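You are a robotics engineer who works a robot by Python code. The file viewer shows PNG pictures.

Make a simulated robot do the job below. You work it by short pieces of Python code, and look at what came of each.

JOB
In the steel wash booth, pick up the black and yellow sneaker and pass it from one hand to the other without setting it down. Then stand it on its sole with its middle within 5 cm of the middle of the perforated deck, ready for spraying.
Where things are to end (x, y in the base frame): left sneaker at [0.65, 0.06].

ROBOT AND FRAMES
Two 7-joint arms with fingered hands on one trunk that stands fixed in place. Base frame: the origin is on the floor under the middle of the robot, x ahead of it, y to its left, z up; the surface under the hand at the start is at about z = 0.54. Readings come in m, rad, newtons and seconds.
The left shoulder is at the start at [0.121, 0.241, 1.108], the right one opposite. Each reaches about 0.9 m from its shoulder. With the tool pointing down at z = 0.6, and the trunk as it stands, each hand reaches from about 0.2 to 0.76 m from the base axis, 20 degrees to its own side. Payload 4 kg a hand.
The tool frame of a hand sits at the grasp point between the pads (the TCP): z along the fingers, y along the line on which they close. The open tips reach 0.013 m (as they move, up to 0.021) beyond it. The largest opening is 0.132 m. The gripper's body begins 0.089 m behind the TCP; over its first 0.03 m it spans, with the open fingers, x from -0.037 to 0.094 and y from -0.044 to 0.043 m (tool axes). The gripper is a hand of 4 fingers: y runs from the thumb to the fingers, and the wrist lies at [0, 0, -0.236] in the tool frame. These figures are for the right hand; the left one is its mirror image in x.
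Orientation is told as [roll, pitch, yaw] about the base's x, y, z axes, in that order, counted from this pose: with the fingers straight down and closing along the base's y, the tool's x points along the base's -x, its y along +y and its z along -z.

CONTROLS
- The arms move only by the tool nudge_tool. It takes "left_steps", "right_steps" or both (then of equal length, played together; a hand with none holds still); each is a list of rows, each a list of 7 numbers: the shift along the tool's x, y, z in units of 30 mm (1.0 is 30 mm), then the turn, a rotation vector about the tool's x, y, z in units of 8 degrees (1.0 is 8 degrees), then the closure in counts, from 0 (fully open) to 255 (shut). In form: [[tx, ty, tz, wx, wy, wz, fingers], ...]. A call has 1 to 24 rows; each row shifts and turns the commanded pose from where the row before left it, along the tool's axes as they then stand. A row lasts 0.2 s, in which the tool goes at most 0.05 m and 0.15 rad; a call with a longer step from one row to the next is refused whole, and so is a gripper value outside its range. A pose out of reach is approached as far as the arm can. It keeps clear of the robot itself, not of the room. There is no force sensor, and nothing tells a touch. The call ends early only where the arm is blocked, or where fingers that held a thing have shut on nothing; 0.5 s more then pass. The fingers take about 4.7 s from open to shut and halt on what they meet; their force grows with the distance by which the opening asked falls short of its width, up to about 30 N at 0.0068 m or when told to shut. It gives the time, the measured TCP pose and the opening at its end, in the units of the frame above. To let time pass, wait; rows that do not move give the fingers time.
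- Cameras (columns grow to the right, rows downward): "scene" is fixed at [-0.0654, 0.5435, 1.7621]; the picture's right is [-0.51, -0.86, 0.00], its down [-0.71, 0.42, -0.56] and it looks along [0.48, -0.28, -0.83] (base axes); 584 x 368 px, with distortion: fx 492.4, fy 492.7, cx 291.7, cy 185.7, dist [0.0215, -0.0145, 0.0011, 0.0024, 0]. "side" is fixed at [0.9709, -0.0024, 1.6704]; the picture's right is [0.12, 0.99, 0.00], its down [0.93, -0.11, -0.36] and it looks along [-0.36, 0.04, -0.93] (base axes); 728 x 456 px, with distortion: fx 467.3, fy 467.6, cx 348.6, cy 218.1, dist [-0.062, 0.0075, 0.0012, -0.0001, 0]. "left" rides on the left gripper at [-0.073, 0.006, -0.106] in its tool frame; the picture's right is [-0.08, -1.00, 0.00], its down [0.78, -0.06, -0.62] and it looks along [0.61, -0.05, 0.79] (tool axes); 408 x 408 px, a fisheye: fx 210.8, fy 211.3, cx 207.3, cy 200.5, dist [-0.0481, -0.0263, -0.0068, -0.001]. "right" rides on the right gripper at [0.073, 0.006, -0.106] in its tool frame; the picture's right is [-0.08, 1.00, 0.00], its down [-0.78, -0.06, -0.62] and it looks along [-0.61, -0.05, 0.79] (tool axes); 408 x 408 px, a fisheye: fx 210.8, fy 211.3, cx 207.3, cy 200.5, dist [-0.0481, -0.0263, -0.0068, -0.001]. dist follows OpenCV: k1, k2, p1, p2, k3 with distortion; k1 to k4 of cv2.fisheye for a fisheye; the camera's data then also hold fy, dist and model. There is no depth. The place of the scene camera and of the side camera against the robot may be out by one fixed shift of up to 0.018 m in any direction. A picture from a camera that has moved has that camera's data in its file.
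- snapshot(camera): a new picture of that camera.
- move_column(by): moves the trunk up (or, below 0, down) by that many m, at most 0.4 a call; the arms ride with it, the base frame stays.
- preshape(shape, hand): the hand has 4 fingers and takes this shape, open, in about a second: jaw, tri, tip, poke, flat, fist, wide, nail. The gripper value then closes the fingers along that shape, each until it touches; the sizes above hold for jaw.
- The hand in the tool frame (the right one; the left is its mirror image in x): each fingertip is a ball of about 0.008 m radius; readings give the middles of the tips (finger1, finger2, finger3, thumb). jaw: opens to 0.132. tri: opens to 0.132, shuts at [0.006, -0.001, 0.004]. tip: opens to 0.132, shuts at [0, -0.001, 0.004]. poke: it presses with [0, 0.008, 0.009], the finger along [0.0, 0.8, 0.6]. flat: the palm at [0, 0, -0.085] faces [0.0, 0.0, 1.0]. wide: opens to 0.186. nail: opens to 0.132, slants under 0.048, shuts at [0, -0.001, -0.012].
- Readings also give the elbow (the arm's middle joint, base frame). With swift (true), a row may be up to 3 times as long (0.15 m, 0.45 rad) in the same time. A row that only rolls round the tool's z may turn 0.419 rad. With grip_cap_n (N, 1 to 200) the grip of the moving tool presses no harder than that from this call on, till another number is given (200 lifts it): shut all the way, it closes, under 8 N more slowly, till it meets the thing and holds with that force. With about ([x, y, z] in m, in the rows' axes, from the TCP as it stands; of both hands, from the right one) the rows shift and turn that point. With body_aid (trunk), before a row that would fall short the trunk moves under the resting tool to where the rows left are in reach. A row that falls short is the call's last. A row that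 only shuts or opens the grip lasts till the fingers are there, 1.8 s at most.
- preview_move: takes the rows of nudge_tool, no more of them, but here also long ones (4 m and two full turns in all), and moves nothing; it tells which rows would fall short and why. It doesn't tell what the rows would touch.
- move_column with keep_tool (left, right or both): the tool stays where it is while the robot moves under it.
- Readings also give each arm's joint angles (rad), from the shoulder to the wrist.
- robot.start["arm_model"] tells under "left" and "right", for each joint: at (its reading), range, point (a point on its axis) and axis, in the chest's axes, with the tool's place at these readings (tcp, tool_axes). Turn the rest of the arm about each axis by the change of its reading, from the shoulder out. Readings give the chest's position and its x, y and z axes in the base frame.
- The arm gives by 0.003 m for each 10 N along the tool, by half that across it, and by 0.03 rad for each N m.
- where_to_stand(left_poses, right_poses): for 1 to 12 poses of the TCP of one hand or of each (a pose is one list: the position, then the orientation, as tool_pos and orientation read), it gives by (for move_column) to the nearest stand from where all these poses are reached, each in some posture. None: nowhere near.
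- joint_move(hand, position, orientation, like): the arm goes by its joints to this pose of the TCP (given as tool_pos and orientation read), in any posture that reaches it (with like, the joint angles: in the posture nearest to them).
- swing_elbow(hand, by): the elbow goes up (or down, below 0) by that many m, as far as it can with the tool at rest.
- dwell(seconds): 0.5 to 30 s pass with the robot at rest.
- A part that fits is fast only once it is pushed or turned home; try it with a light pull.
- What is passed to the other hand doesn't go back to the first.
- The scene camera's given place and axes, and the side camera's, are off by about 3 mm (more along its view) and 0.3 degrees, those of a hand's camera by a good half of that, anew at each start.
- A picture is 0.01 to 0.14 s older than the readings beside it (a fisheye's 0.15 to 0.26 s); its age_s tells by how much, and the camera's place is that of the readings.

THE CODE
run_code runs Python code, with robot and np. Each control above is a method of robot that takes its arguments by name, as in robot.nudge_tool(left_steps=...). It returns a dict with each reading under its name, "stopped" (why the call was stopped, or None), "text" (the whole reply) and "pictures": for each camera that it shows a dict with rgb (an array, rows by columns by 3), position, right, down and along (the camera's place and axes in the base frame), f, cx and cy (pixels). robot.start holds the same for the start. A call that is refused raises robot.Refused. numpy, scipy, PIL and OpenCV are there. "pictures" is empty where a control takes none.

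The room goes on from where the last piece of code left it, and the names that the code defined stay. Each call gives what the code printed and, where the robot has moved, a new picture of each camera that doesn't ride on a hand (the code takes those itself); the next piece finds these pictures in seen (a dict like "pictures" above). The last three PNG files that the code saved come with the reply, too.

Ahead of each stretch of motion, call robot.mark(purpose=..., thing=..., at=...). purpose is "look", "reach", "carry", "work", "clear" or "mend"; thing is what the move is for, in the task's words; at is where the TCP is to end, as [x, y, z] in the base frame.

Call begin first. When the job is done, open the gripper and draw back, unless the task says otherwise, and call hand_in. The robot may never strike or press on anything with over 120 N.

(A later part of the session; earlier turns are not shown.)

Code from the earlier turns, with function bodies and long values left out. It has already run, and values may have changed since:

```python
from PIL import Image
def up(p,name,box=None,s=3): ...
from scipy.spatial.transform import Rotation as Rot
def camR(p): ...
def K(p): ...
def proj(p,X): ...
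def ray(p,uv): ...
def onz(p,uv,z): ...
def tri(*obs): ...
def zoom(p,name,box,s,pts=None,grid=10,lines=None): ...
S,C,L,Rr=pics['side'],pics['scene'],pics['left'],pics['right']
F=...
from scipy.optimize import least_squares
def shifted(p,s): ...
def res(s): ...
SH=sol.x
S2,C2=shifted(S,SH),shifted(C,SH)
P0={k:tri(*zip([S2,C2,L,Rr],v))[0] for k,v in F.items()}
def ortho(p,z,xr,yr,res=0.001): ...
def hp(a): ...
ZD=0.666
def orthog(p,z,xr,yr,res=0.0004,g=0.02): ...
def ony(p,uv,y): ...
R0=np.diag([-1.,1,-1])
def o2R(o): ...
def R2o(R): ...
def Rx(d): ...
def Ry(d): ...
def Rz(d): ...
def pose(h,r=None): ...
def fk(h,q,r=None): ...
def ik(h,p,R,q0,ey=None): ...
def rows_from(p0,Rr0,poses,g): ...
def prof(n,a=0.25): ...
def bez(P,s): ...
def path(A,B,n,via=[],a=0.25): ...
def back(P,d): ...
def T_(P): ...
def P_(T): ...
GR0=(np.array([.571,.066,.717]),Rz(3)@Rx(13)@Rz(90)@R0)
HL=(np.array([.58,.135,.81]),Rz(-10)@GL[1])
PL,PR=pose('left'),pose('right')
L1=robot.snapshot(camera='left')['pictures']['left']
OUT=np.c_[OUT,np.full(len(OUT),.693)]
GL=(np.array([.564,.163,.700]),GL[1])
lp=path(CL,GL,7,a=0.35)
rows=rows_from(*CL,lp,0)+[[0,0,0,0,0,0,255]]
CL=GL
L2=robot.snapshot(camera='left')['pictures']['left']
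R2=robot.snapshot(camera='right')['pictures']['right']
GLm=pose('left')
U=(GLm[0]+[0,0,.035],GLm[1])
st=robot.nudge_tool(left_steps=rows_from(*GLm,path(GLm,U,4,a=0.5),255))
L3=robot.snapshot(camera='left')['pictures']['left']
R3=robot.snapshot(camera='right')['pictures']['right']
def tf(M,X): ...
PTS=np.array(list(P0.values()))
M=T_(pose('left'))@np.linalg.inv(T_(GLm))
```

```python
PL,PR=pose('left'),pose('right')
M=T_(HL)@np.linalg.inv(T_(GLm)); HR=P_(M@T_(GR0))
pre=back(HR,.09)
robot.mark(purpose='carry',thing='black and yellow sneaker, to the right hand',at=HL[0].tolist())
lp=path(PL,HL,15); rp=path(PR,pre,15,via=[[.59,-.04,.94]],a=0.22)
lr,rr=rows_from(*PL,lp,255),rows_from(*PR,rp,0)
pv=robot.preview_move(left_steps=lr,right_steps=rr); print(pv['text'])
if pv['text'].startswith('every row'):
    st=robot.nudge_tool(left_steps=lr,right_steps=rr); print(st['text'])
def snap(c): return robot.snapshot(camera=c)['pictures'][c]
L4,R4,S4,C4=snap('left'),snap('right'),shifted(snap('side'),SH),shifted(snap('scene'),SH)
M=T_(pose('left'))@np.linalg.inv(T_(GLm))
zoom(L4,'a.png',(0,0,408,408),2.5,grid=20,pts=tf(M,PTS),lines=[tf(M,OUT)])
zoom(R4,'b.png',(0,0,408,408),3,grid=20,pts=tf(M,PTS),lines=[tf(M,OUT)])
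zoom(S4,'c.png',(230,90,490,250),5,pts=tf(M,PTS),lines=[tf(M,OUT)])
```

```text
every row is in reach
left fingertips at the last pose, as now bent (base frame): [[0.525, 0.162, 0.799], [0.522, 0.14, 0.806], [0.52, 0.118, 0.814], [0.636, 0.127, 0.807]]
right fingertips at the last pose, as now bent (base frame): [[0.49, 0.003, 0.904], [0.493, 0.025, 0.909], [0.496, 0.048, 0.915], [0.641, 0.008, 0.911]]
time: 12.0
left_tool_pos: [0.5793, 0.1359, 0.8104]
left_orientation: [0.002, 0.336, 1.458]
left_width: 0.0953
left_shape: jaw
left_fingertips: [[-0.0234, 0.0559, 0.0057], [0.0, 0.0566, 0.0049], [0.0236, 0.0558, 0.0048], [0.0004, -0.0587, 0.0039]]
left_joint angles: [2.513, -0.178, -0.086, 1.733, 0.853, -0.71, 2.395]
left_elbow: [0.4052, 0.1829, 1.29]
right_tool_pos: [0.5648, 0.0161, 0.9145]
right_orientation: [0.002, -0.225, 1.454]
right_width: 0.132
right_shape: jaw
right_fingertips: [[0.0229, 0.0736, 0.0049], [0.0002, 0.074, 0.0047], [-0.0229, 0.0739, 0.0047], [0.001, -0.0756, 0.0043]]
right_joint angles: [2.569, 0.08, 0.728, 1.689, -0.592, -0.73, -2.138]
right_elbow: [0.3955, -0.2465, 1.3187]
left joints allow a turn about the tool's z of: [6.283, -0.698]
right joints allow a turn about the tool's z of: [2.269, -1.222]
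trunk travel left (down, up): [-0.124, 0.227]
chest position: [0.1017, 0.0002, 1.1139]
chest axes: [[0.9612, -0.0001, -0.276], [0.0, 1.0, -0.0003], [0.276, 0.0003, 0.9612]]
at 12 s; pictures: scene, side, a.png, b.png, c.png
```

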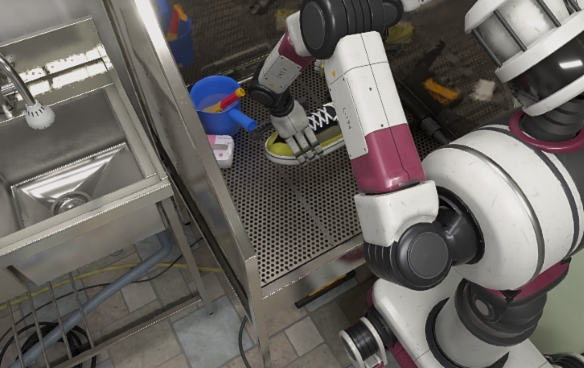

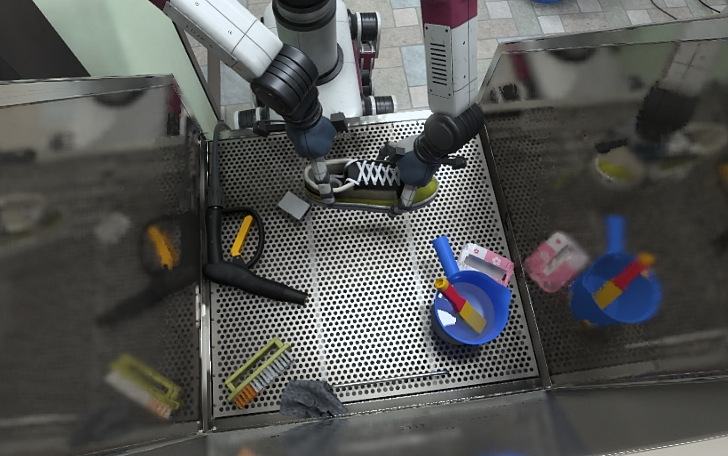

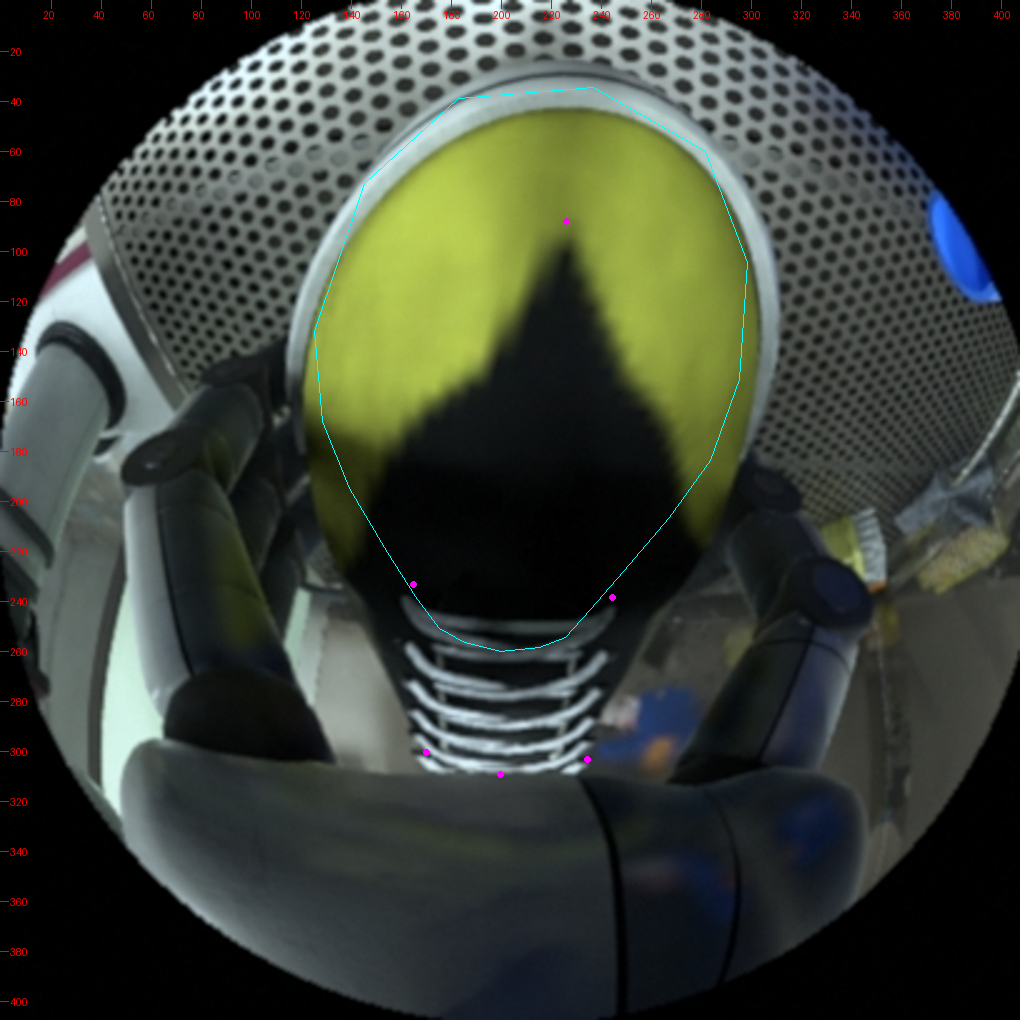

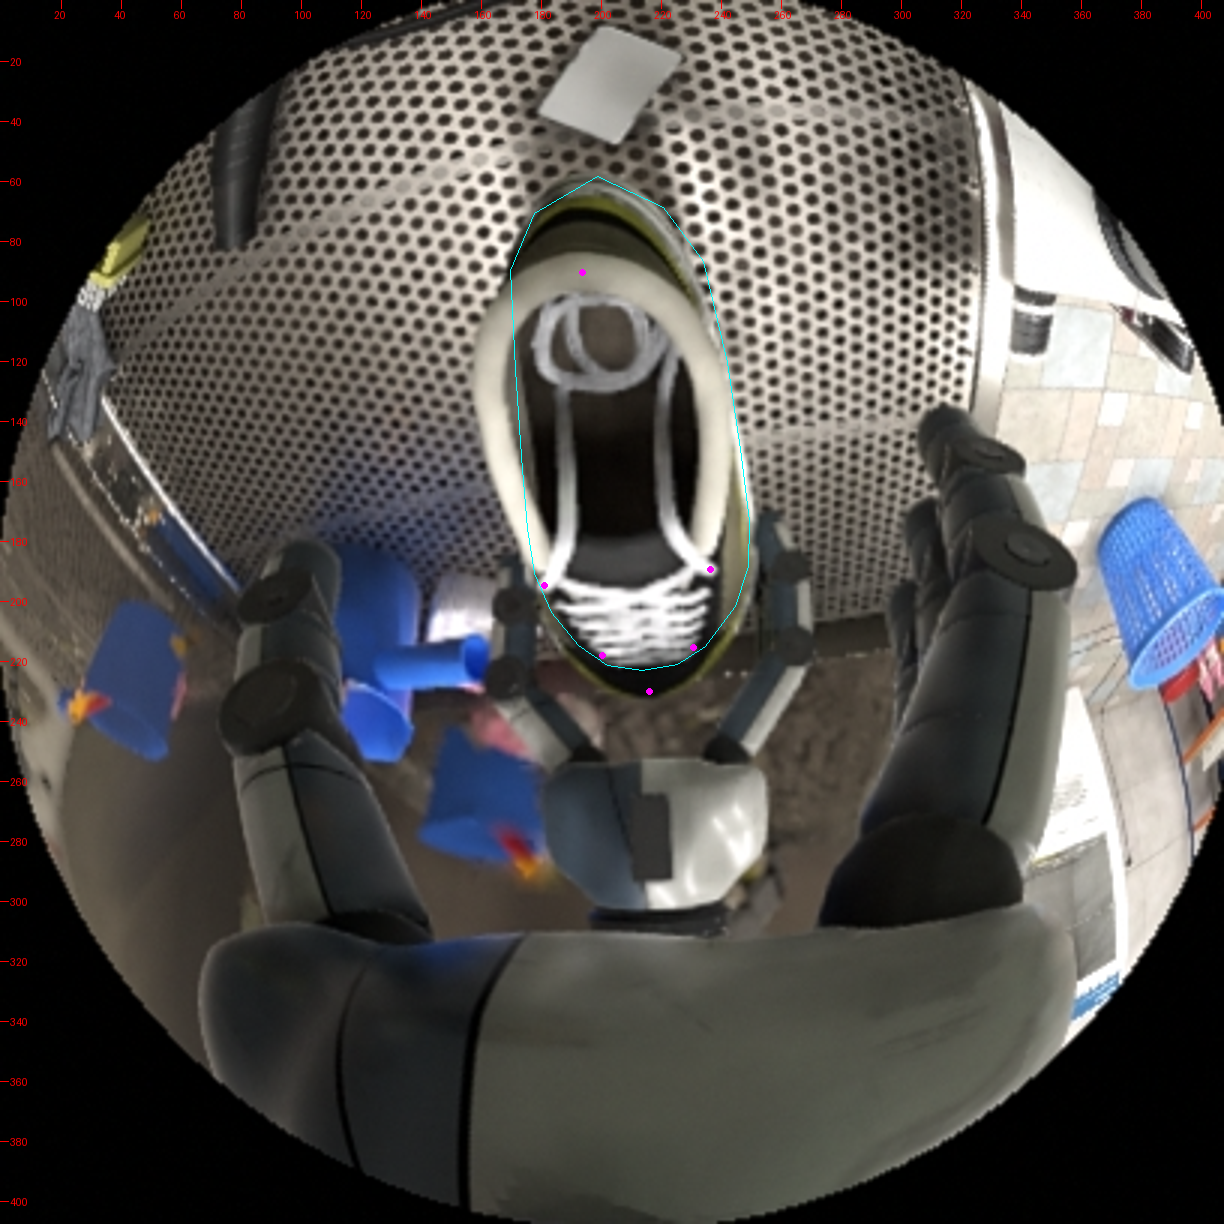

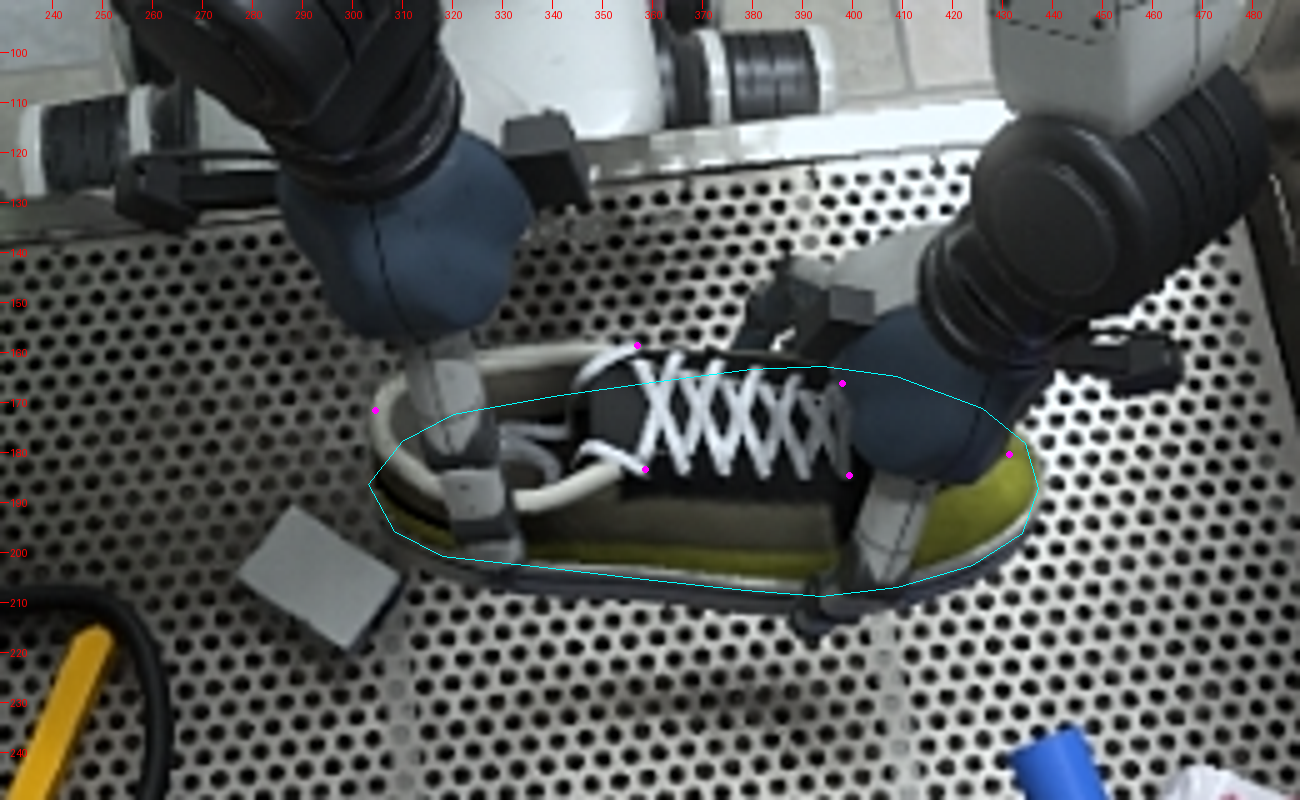

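```python
ob={'r+':[(358.3,184),(181,194.5)],'r-':[(356.5,159.3),(236,189.5)],'heel':[(305.3,173),(196,90.5)],'tongue':[(347,171),(206,178)],'lbox':[(393,153),(218,278)],'col+':[(331,190),(164,133)],'col-':[(331,160.5),(236.5,133)],'cross':[(361,170),(209,196)]}
Mi=np.linalg.inv(M)
for k,v in ob.items():
    X,e=tri((S4,v[0]),(R4,v[1])); print(k,X,e,'shoe frame',tf(Mi,X),P0.get(k),'in right tool',tf(np.linalg.inv(T_(HR)),X),'in left tool',tf(np.linalg.inv(T_(pose('left'))),X))
print(HR[0],P_(M@T_(GR0))[0])
for dy,dz in [(0,0),(.005,-.005),(.01,-.01)]:
    H=(HR[0]+[0,dy,dz],HR[1]); print(robot.preview_move(right_steps=rows_from(*pose('right'),path(pose('right'),H,8),0))['text'])
```

```text
r+ [0.6013 0.0641 0.8732] [array([ 0.1, -0.2]), array([-0.5, -0.3])] shoe frame [[0.5978 0.0983 0.762 ]] [0.5973 0.0985 0.7625] in right tool [[-0.0416 -0.0283 -0.0373]] in left tool [[ 0.0857 -0.0299 -0.0367]]
r- [0.5498 0.0671 0.8739] [array([ 0.1, -0.4]), array([-0.7, -0.4])] shoe frame [[0.5465 0.0929 0.7626]] [0.5452 0.0937 0.762 ] in right tool [[-0.0387  0.0232 -0.0387]] in left tool [[ 0.0886  0.0216 -0.0362]]
heel [ 0.565  -0.0311  0.8691] [array([ 0.3, -0.3]), array([-0.9, -0.9])] shoe frame [[ 0.5773 -0.0016  0.7576]] [ 0.578 -0.003  0.763] in right tool [[ 0.0556 -0.0035 -0.0557]] in left tool [[ 0.1775 -0.0046 -0.0001]]
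tongue [0.5734 0.0462 0.875 ] [array([ 0.1, -0.1]), array([-0.2, -0.1])] shoe frame [[0.5731 0.0761 0.7638]] None in right tool [[-0.0215 -0.0027 -0.0438]] in left tool [[ 0.1061 -0.0041 -0.0314]]
lbox [0.5782 0.1267 0.9361] [array([ 0.1, -0.3]), array([-0.5, -0.2])] shoe frame [[0.5648 0.1562 0.825 ]] None in right tool [[-0.1138  0.0019 -0.085 ]] in left tool [[ 0.0502  0.0003 -0.1157]]
col+ [0.6002 0.0104 0.8521] [array([-1.1,  1.1]), array([2.4, 2.2])] shoe frame [[0.6054 0.0452 0.7408]] None in right tool [[ 0.0152 -0.0336 -0.0289]] in left tool [[ 0.1292 -0.0349  0.0008]]
col- [0.5406 0.0181 0.8582] [array([-0.4,  0.8]), array([1.6, 1.2])] shoe frame [[0.5453 0.0431 0.7469]] None in right tool [[ 0.0133  0.0265 -0.0347]] in left tool [[ 0.1304  0.0252 -0.0051]]
cross [0.5748 0.0719 0.8742] [array([-0.1,  0.3]), array([0.6, 0.4])] shoe frame [[0.5704 0.1017 0.763 ]] None in right tool [[-0.0464 -0.0011 -0.0372]] in left tool [[ 0.0815 -0.0027 -0.0391]]
[0.5694 0.0356 0.8275] [0.5696 0.0365 0.8283]
every row is in reach
right fingertips at the last pose, as now bent (base frame): [[0.495, 0.023, 0.817], [0.498, 0.046, 0.822], [0.501, 0.068, 0.828], [0.646, 0.028, 0.824]]
every row is in reach
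right fingertips at the last pose, as now bent (base frame): [[0.495, 0.028, 0.812], [0.498, 0.051, 0.817], [0.501, 0.073, 0.823], [0.646, 0.032, 0.819]]
every row is in reach
right fingertips at the last pose, as now bent (base frame): [[0.495, 0.033, 0.807], [0.498, 0.055, 0.812], [0.501, 0.078, 0.818], [0.646, 0.037, 0.814]]
at 12 s; pictures: scene, side
```

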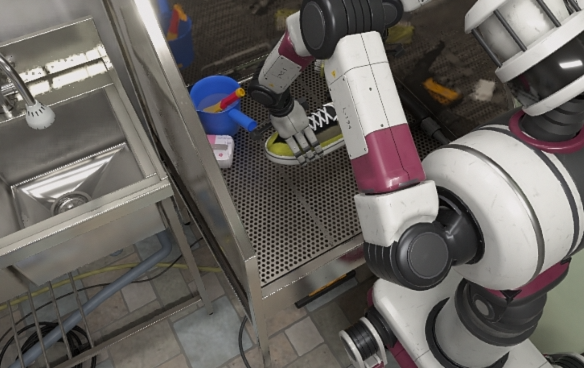

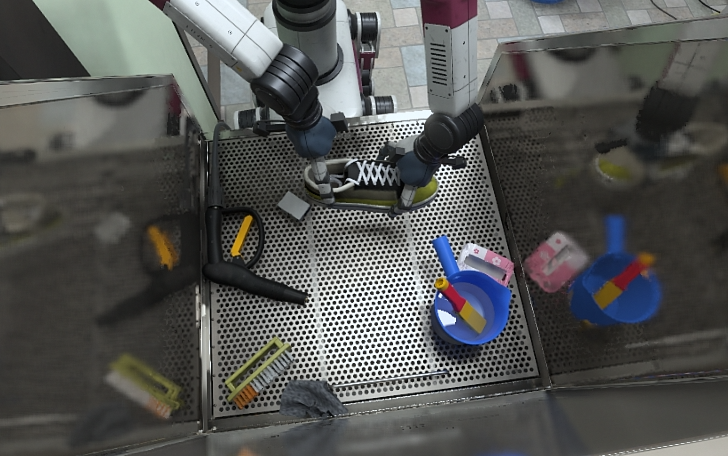

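```python
PR=pose('right')
HR2=(HR[0]+[.003,.009,-.012],Rz(-7)@Rx(11)@Rz(90)@R0)
robot.mark(purpose='reach',thing='black and yellow sneaker, in the left hand',at=HR2[0].tolist())
rr=rows_from(*PR,path(PR,HR2,8,a=.35),[0,0,5,12,20,28,35,40])+[[0,0,0,0,0,0,255]]
st=robot.nudge_tool(right_steps=rr); print(st['text']); print(HR2[0])
L5,R5,S5=snap('left'),snap('right'),shifted(snap('side'),SH)
M=T_(pose('left'))@np.linalg.inv(T_(GLm))
zoom(L5,'a.png',(0,0,408,408),2,grid=20,pts=tf(M,PTS),lines=[tf(M,OUT)])
zoom(R5,'b.png',(0,0,408,408),2.5,grid=20,pts=tf(M,PTS),lines=[tf(M,OUT)])
zoom(S5,'c.png',(230,90,490,250),5,pts=tf(M,PTS),lines=[tf(M,OUT)])
```

```text
time: 16.5
left_tool_pos: [0.5793, 0.1363, 0.8103]
left_orientation: [0.006, 0.332, 1.453]
left_width: 0.0949
left_shape: jaw
left_fingertips: [[-0.0234, 0.0559, 0.0057], [0.0, 0.0566, 0.0049], [0.0236, 0.0558, 0.0048], [0.0004, -0.0587, 0.0039]]
left_joint angles: [2.512, -0.182, -0.087, 1.73, 0.852, -0.712, 2.396]
left_elbow: [0.4044, 0.1839, 1.2945]
right_tool_pos: [0.5735, 0.0436, 0.8176]
right_orientation: [-0.002, -0.199, 1.452]
right_width: 0.0761
right_shape: jaw
right_fingertips: [[0.0228, 0.0452, 0.0049], [0.0003, 0.0498, 0.006], [-0.0224, 0.0535, 0.007], [0.001, -0.0439, 0.0047]]
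right_joint angles: [2.377, -0.077, 0.653, 1.574, -0.646, -0.6, -2.089]
right_elbow: [0.4291, -0.1968, 1.2604]
right joints allow a turn about the tool's z of: [1.396, -1.222]
trunk travel left (down, up): [-0.124, 0.227]
chest position: [0.1018, -0.0001, 1.1139]
chest axes: [[0.9611, 0.0, -0.2762], [0.0, 1.0, 0.0], [0.2762, 0.0, 0.9611]]
[0.5724 0.0446 0.8155]
at 17 s; pictures: scene, side, a.png, b.png, c.png
```

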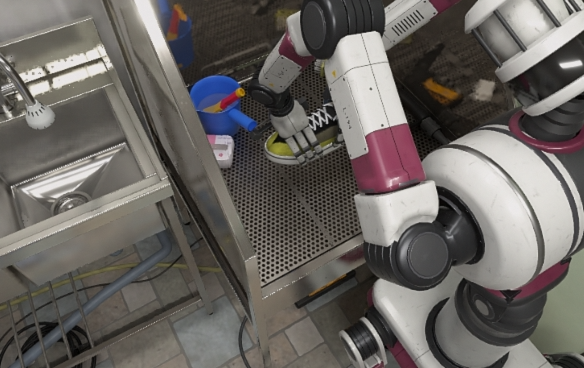

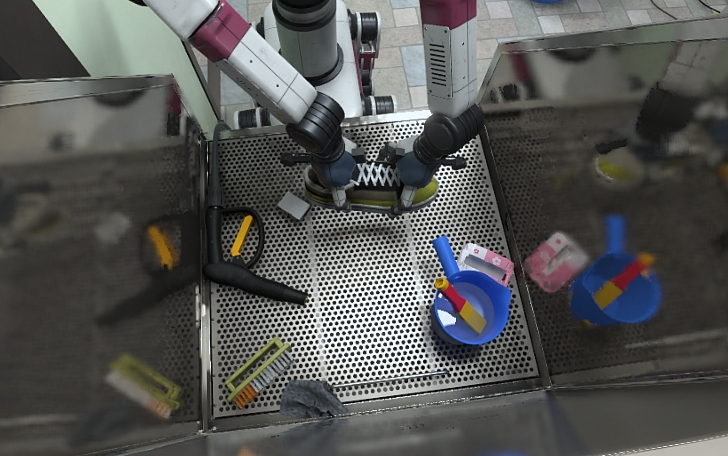

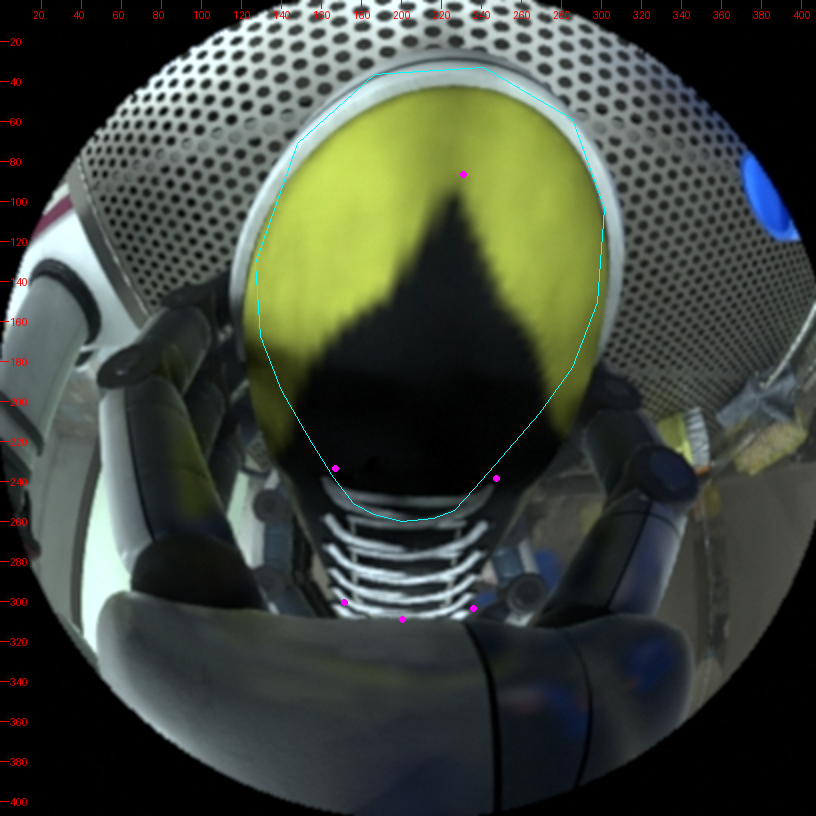

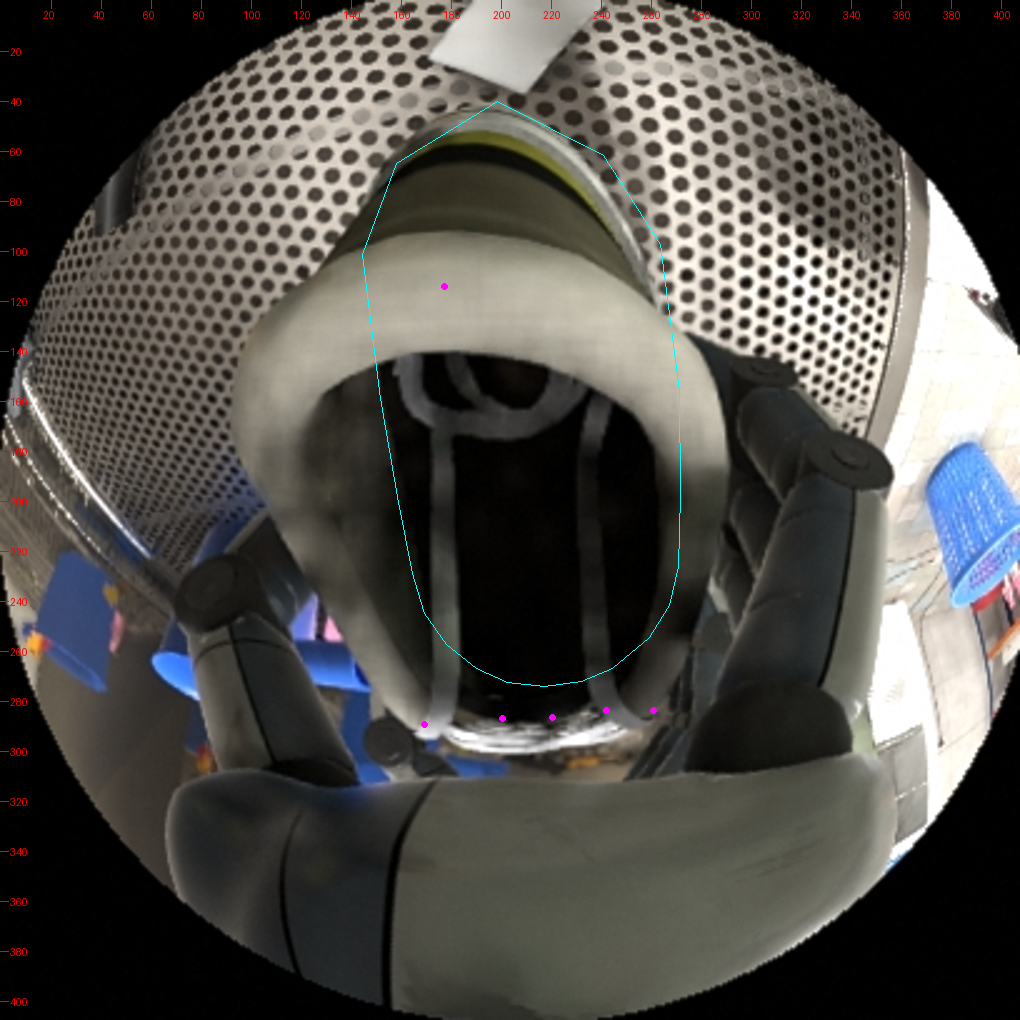

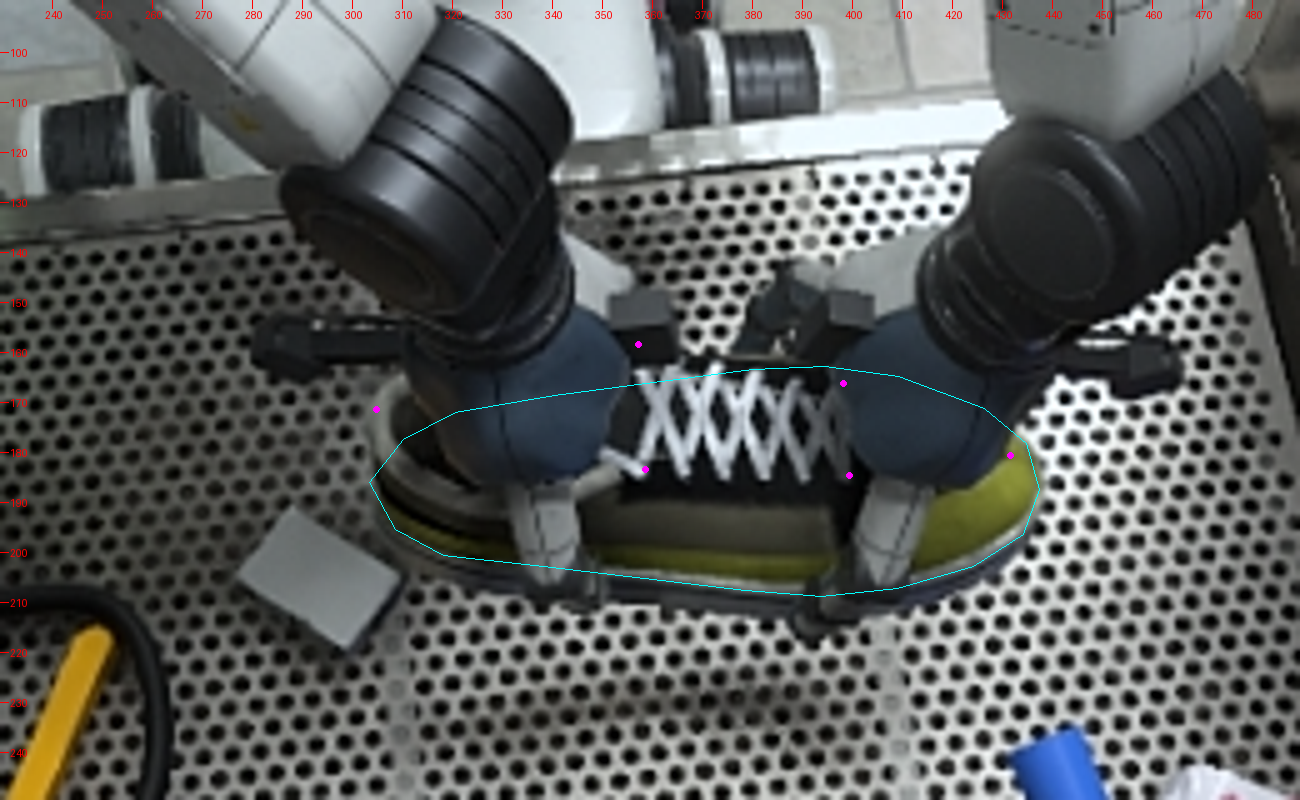

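```python
PL=pose('left'); GRm=pose('right'); M5=M.copy()
OL=(np.array([.57,.195,.93]),PL[1])
robot.mark(purpose='clear',thing='black and yellow sneaker, left hand lets go',at=OL[0].tolist())
lr=[[0,0,0,0,0,0,0]]+rows_from(*PL,path(PL,OL,8,via=[back(PL,.08)[0]],a=.35),0)
st=robot.nudge_tool(left_steps=lr); print(st['text'])
L6,R6,S6,C6=snap('left'),snap('right'),shifted(snap('side'),SH),shifted(snap('scene'),SH)
M=T_(pose('right'))@np.linalg.inv(T_(GRm))@M5
zoom(L6,'a.png',(100,40,320,280),5,grid=10,pts=tf(M,PTS),lines=[tf(M,OUT)])
zoom(C6,'b.png',(250,85,370,185),8,grid=10,pts=tf(M,PTS),lines=[tf(M,OUT)])
zoom(S6,'c.png',(290,130,450,230),8,pts=tf(M,PTS),lines=[tf(M,OUT)])
```

```text
time: 19.7
left_tool_pos: [0.5705, 0.1946, 0.9312]
left_orientation: [0.003, 0.337, 1.452]
left_width: 0.132
left_shape: jaw
left_fingertips: [[-0.0229, 0.0742, 0.0058], [-0.0005, 0.0734, 0.0055], [0.0232, 0.0733, 0.005], [0.0002, -0.0755, 0.0038]]
left_joint angles: [2.775, -0.141, -0.216, 1.785, 0.717, -0.963, 2.431]
left_elbow: [0.3505, 0.2004, 1.3627]
right_tool_pos: [0.5742, 0.0434, 0.8151]
right_orientation: [-0.004, -0.192, 1.45]
right_width: 0.0758
right_shape: jaw
right_fingertips: [[0.0228, 0.0452, 0.0049], [0.0001, 0.0494, 0.0062], [-0.0231, 0.0522, 0.0049], [0.001, -0.0439, 0.0047]]
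right_joint angles: [2.375, -0.082, 0.651, 1.569, -0.646, -0.604, -2.087]
right_elbow: [0.427, -0.195, 1.2555]
left joints allow a turn about the tool's z of: [6.283, -0.698]
trunk travel left (down, up): [-0.124, 0.227]
chest position: [0.1019, -0.0002, 1.1139]
chest axes: [[0.9611, 0.0, -0.2763], [0.0, 1.0, 0.0001], [0.2763, -0.0001, 0.9611]]
at 20 s; pictures: scene, side, a.png, b.png, c.png
```

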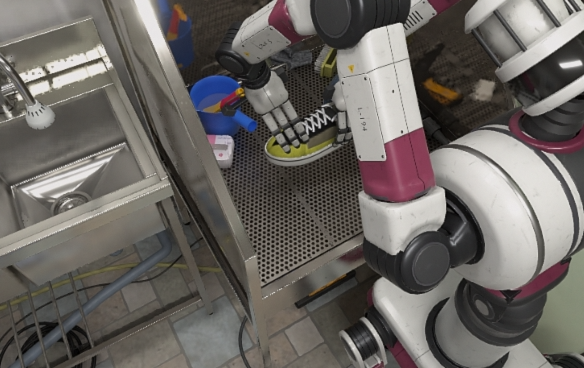

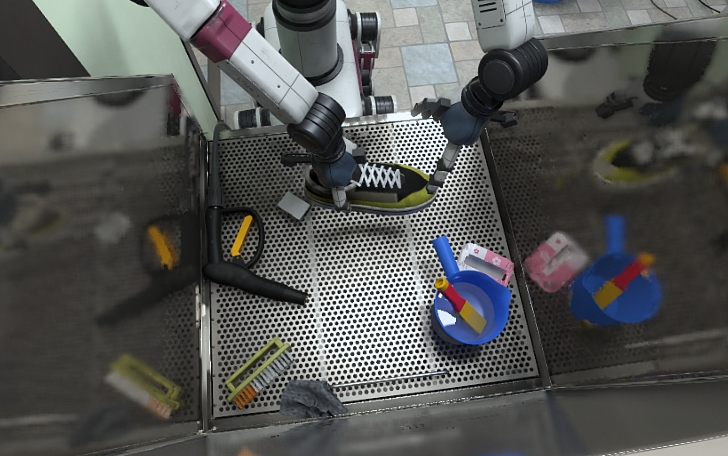

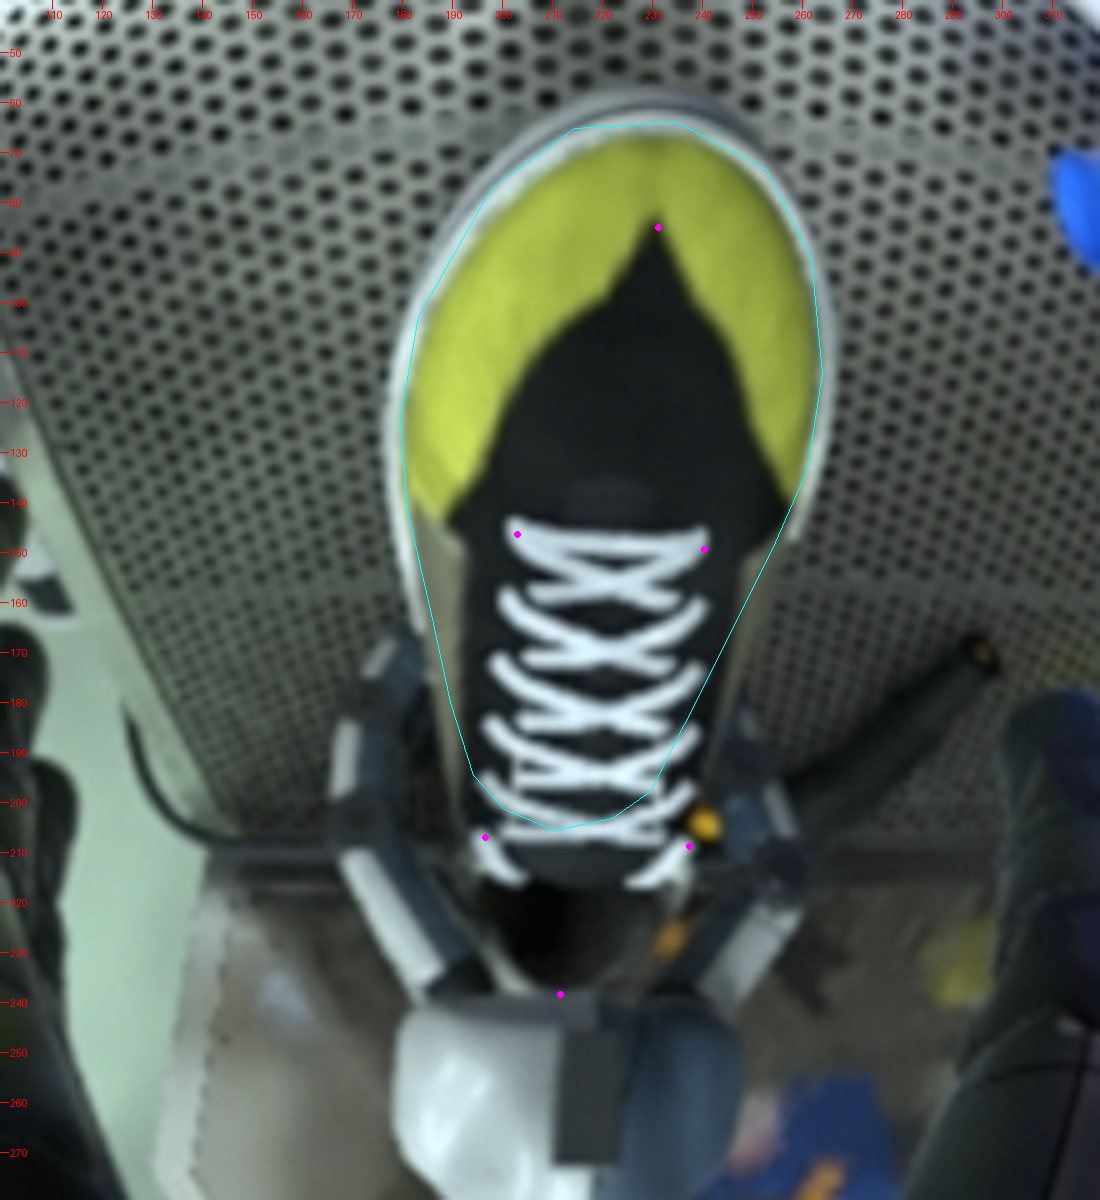

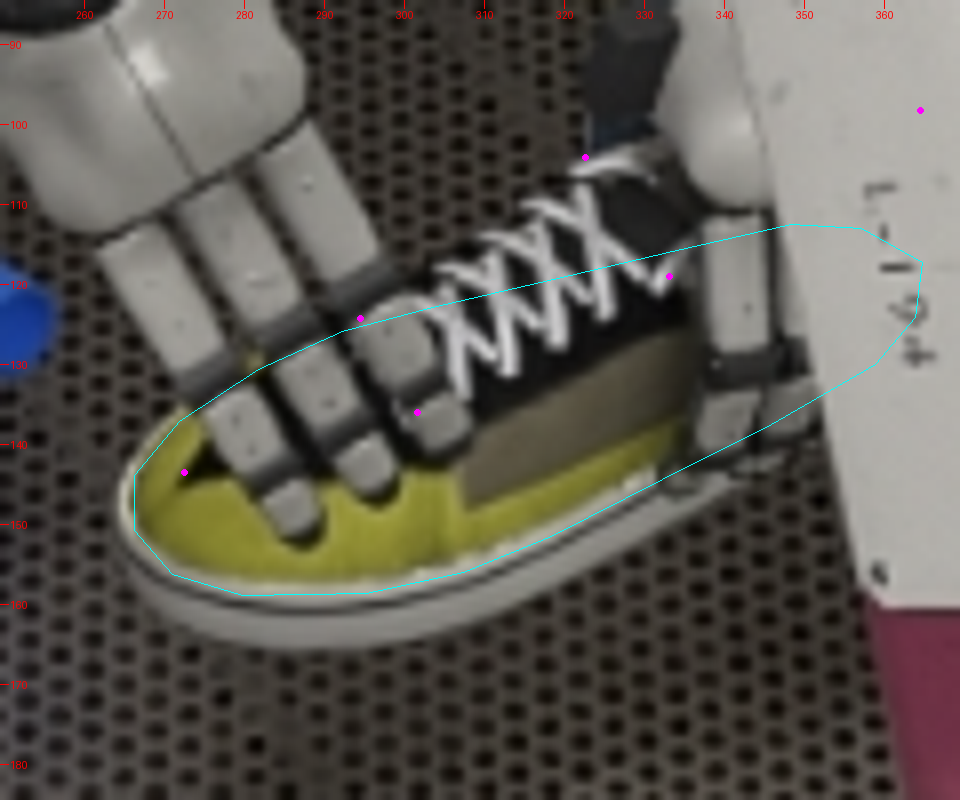

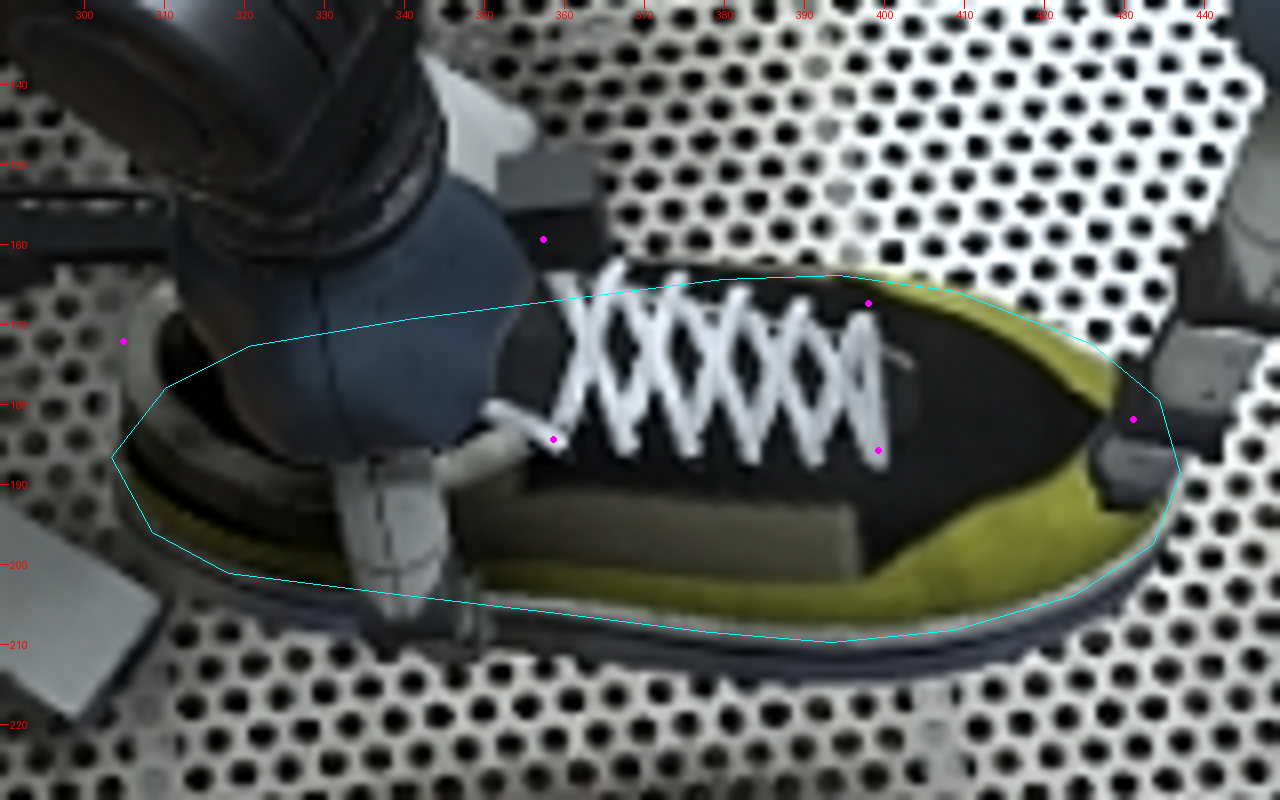

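```python
# refine the resting model with the close left view
extra={'tip':(215,72.5),'f+':(229,159),'f-':(179.5,157.5),'r+':(228,234),'r-':(176.5,231)}
P1={k:tri(*zip([S2,C2,L,Rr],v),(L1,extra[k]))[0] for k,v in F.items()}; print(P1)
P1['heel']=P0['heel']
obs=[('tip',L6,(231,82)),('f+',L6,(240,146.5)),('f-',L6,(202,144.5)),('r+',L6,(237,208)),('r-',L6,(195.5,206.5)),
('tip',C6,(271.3,145.3)),('r+',C6,(321.5,106)),('r-',C6,(331.8,120.3)),
('f+',S6,(399.3,187.3)),('f-',S6,(398,169.3)),('r+',S6,(359,185)),('heel',S6,(306.7,173.5))]
cen=np.array([.570,.1225,ZD])
def fit(obs,M0):
    def mk(x):
        D=np.eye(4);D[:3,:3]=Rot.from_rotvec(x[3:]).as_matrix();D[:3,3]=cen+x[:3]-D[:3,:3]@cen; return M0@D
    s=least_squares(lambda x:np.r_[np.concatenate([proj(p,tf(mk(x),P1[k]))[0]-uv for k,p,uv in obs]),x[4]*30],np.zeros(6)); print('rms',s.fun.std()); return mk(s.x)
M6=fit(obs,M); print(Rot.from_matrix(M6[:3,:3]).as_euler('xyz',degrees=True),tf(M6,[cen,[.575,0.0,ZD],[.563,.22,ZD]]))
print('pred',Rot.from_matrix(M[:3,:3]).as_euler('xyz',degrees=True),tf(M,cen))
MF=np.eye(4);MF[:3,:3]=Rz(-4);MF[:3,3]=np.array([.653,.058,ZD])-Rz(-4)@cen
FR=P_(MF@np.linalg.inv(M6)@T_(pose('right'))); print(FR[0],R2o(FR[1]))
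```

```text
{'tip': array([0.5621, 0.241 , 0.717 ]), 'f+': array([0.5834, 0.1763, 0.737 ]), 'f-': array([0.5438, 0.1732, 0.7367]), 'r+': array([0.5973, 0.0982, 0.7646]), 'r-': array([0.545 , 0.0935, 0.7638])}
rms 0.6978149183863248
[-0.8279  0.3113 -9.8801] [[ 0.5778  0.0931  0.7706]
 [ 0.5617 -0.0284  0.7723]
 [ 0.5876  0.1904  0.7692]]
pred [-0.294   0.1438 -9.8001] [[0.5782 0.0924 0.774 ]]
[0.6542 0.0075 0.7098] [-0.0103 -0.2061  1.5538]
at 20 s; pictures: none, as the robot has not moved
```

```python
PR=pose('right'); FR=(FR[0]+[0,0,-.001],FR[1])
robot.mark(purpose='carry',thing='black and yellow sneaker, to the middle of the perforated deck',at=FR[0].tolist())
rp=path(PR,FR,13,via=[[.64,.012,.812],FR[0]+[0,0,.045]],a=.4)
rr=rows_from(*PR,rp,255)
pv=robot.preview_move(right_steps=rr); print(pv['text'])
if pv['text'].startswith('every row'):
    st=robot.nudge_tool(right_steps=rr); print(st['text'])
L7,R7,S7,C7=snap('left'),snap('right'),shifted(snap('side'),SH),shifted(snap('scene'),SH)
PT1=np.array(list(P1.values()))
zoom(L7,'a.png',(170,20,350,200),6,grid=10,pts=tf(MF,PT1),lines=[tf(MF,OUT)])
Image.fromarray(np.hstack([np.array(zoom(p,None,(0,0,408,408),2,grid=20)) for p in (R6,R7)])).save('b.png')
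a=zoom(S7,None,(280,180,440,280),7,pts=tf(MF,PT1),lines=[tf(MF,OUT)]); b=zoom(C7,None,(240,90,400,190),7,pts=tf(MF,PT1),lines=[tf(MF,OUT)])
Image.fromarray(np.vstack([a,b])).save('c.png')
```

```text
every row is in reach
right fingertips at the last pose, as now bent (base frame): [[0.609, -0.011, 0.699], [0.605, 0.011, 0.703], [0.603, 0.034, 0.709], [0.698, 0.009, 0.706]]
time: 22.5
left_tool_pos: [0.5702, 0.1946, 0.9314]
left_orientation: [0.003, 0.337, 1.452]
left_width: 0.132
left_shape: jaw
left_fingertips: [[-0.0229, 0.0742, 0.0058], [-0.0005, 0.0734, 0.0055], [0.0232, 0.0733, 0.005], [0.0002, -0.0755, 0.0038]]
left_joint angles: [2.773, -0.143, -0.216, 1.784, 0.717, -0.963, 2.431]
left_elbow: [0.3505, 0.2004, 1.3627]
right_tool_pos: [0.653, 0.0092, 0.7092]
right_orientation: [-0.011, -0.207, 1.553]
right_width: 0.0756
right_shape: jaw
right_fingertips: [[0.0222, 0.0444, 0.0049], [-0.0004, 0.0488, 0.0052], [-0.0231, 0.0522, 0.0049], [0.0, -0.0454, 0.004]]
right_joint angles: [1.995, -0.037, 0.649, 1.129, -0.703, -0.703, -2.429]
right_elbow: [0.4633, -0.2114, 1.1326]
right joints allow a turn about the tool's z of: [2.269, -0.698]
trunk travel left (down, up): [-0.124, 0.227]
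chest position: [0.1013, -0.0001, 1.1141]
chest axes: [[0.9614, 0.0, -0.2753], [0.0, 1.0, 0.0], [0.2753, 0.0, 0.9614]]
at 22 s; pictures: scene, side, a.png, b.png, c.png
```

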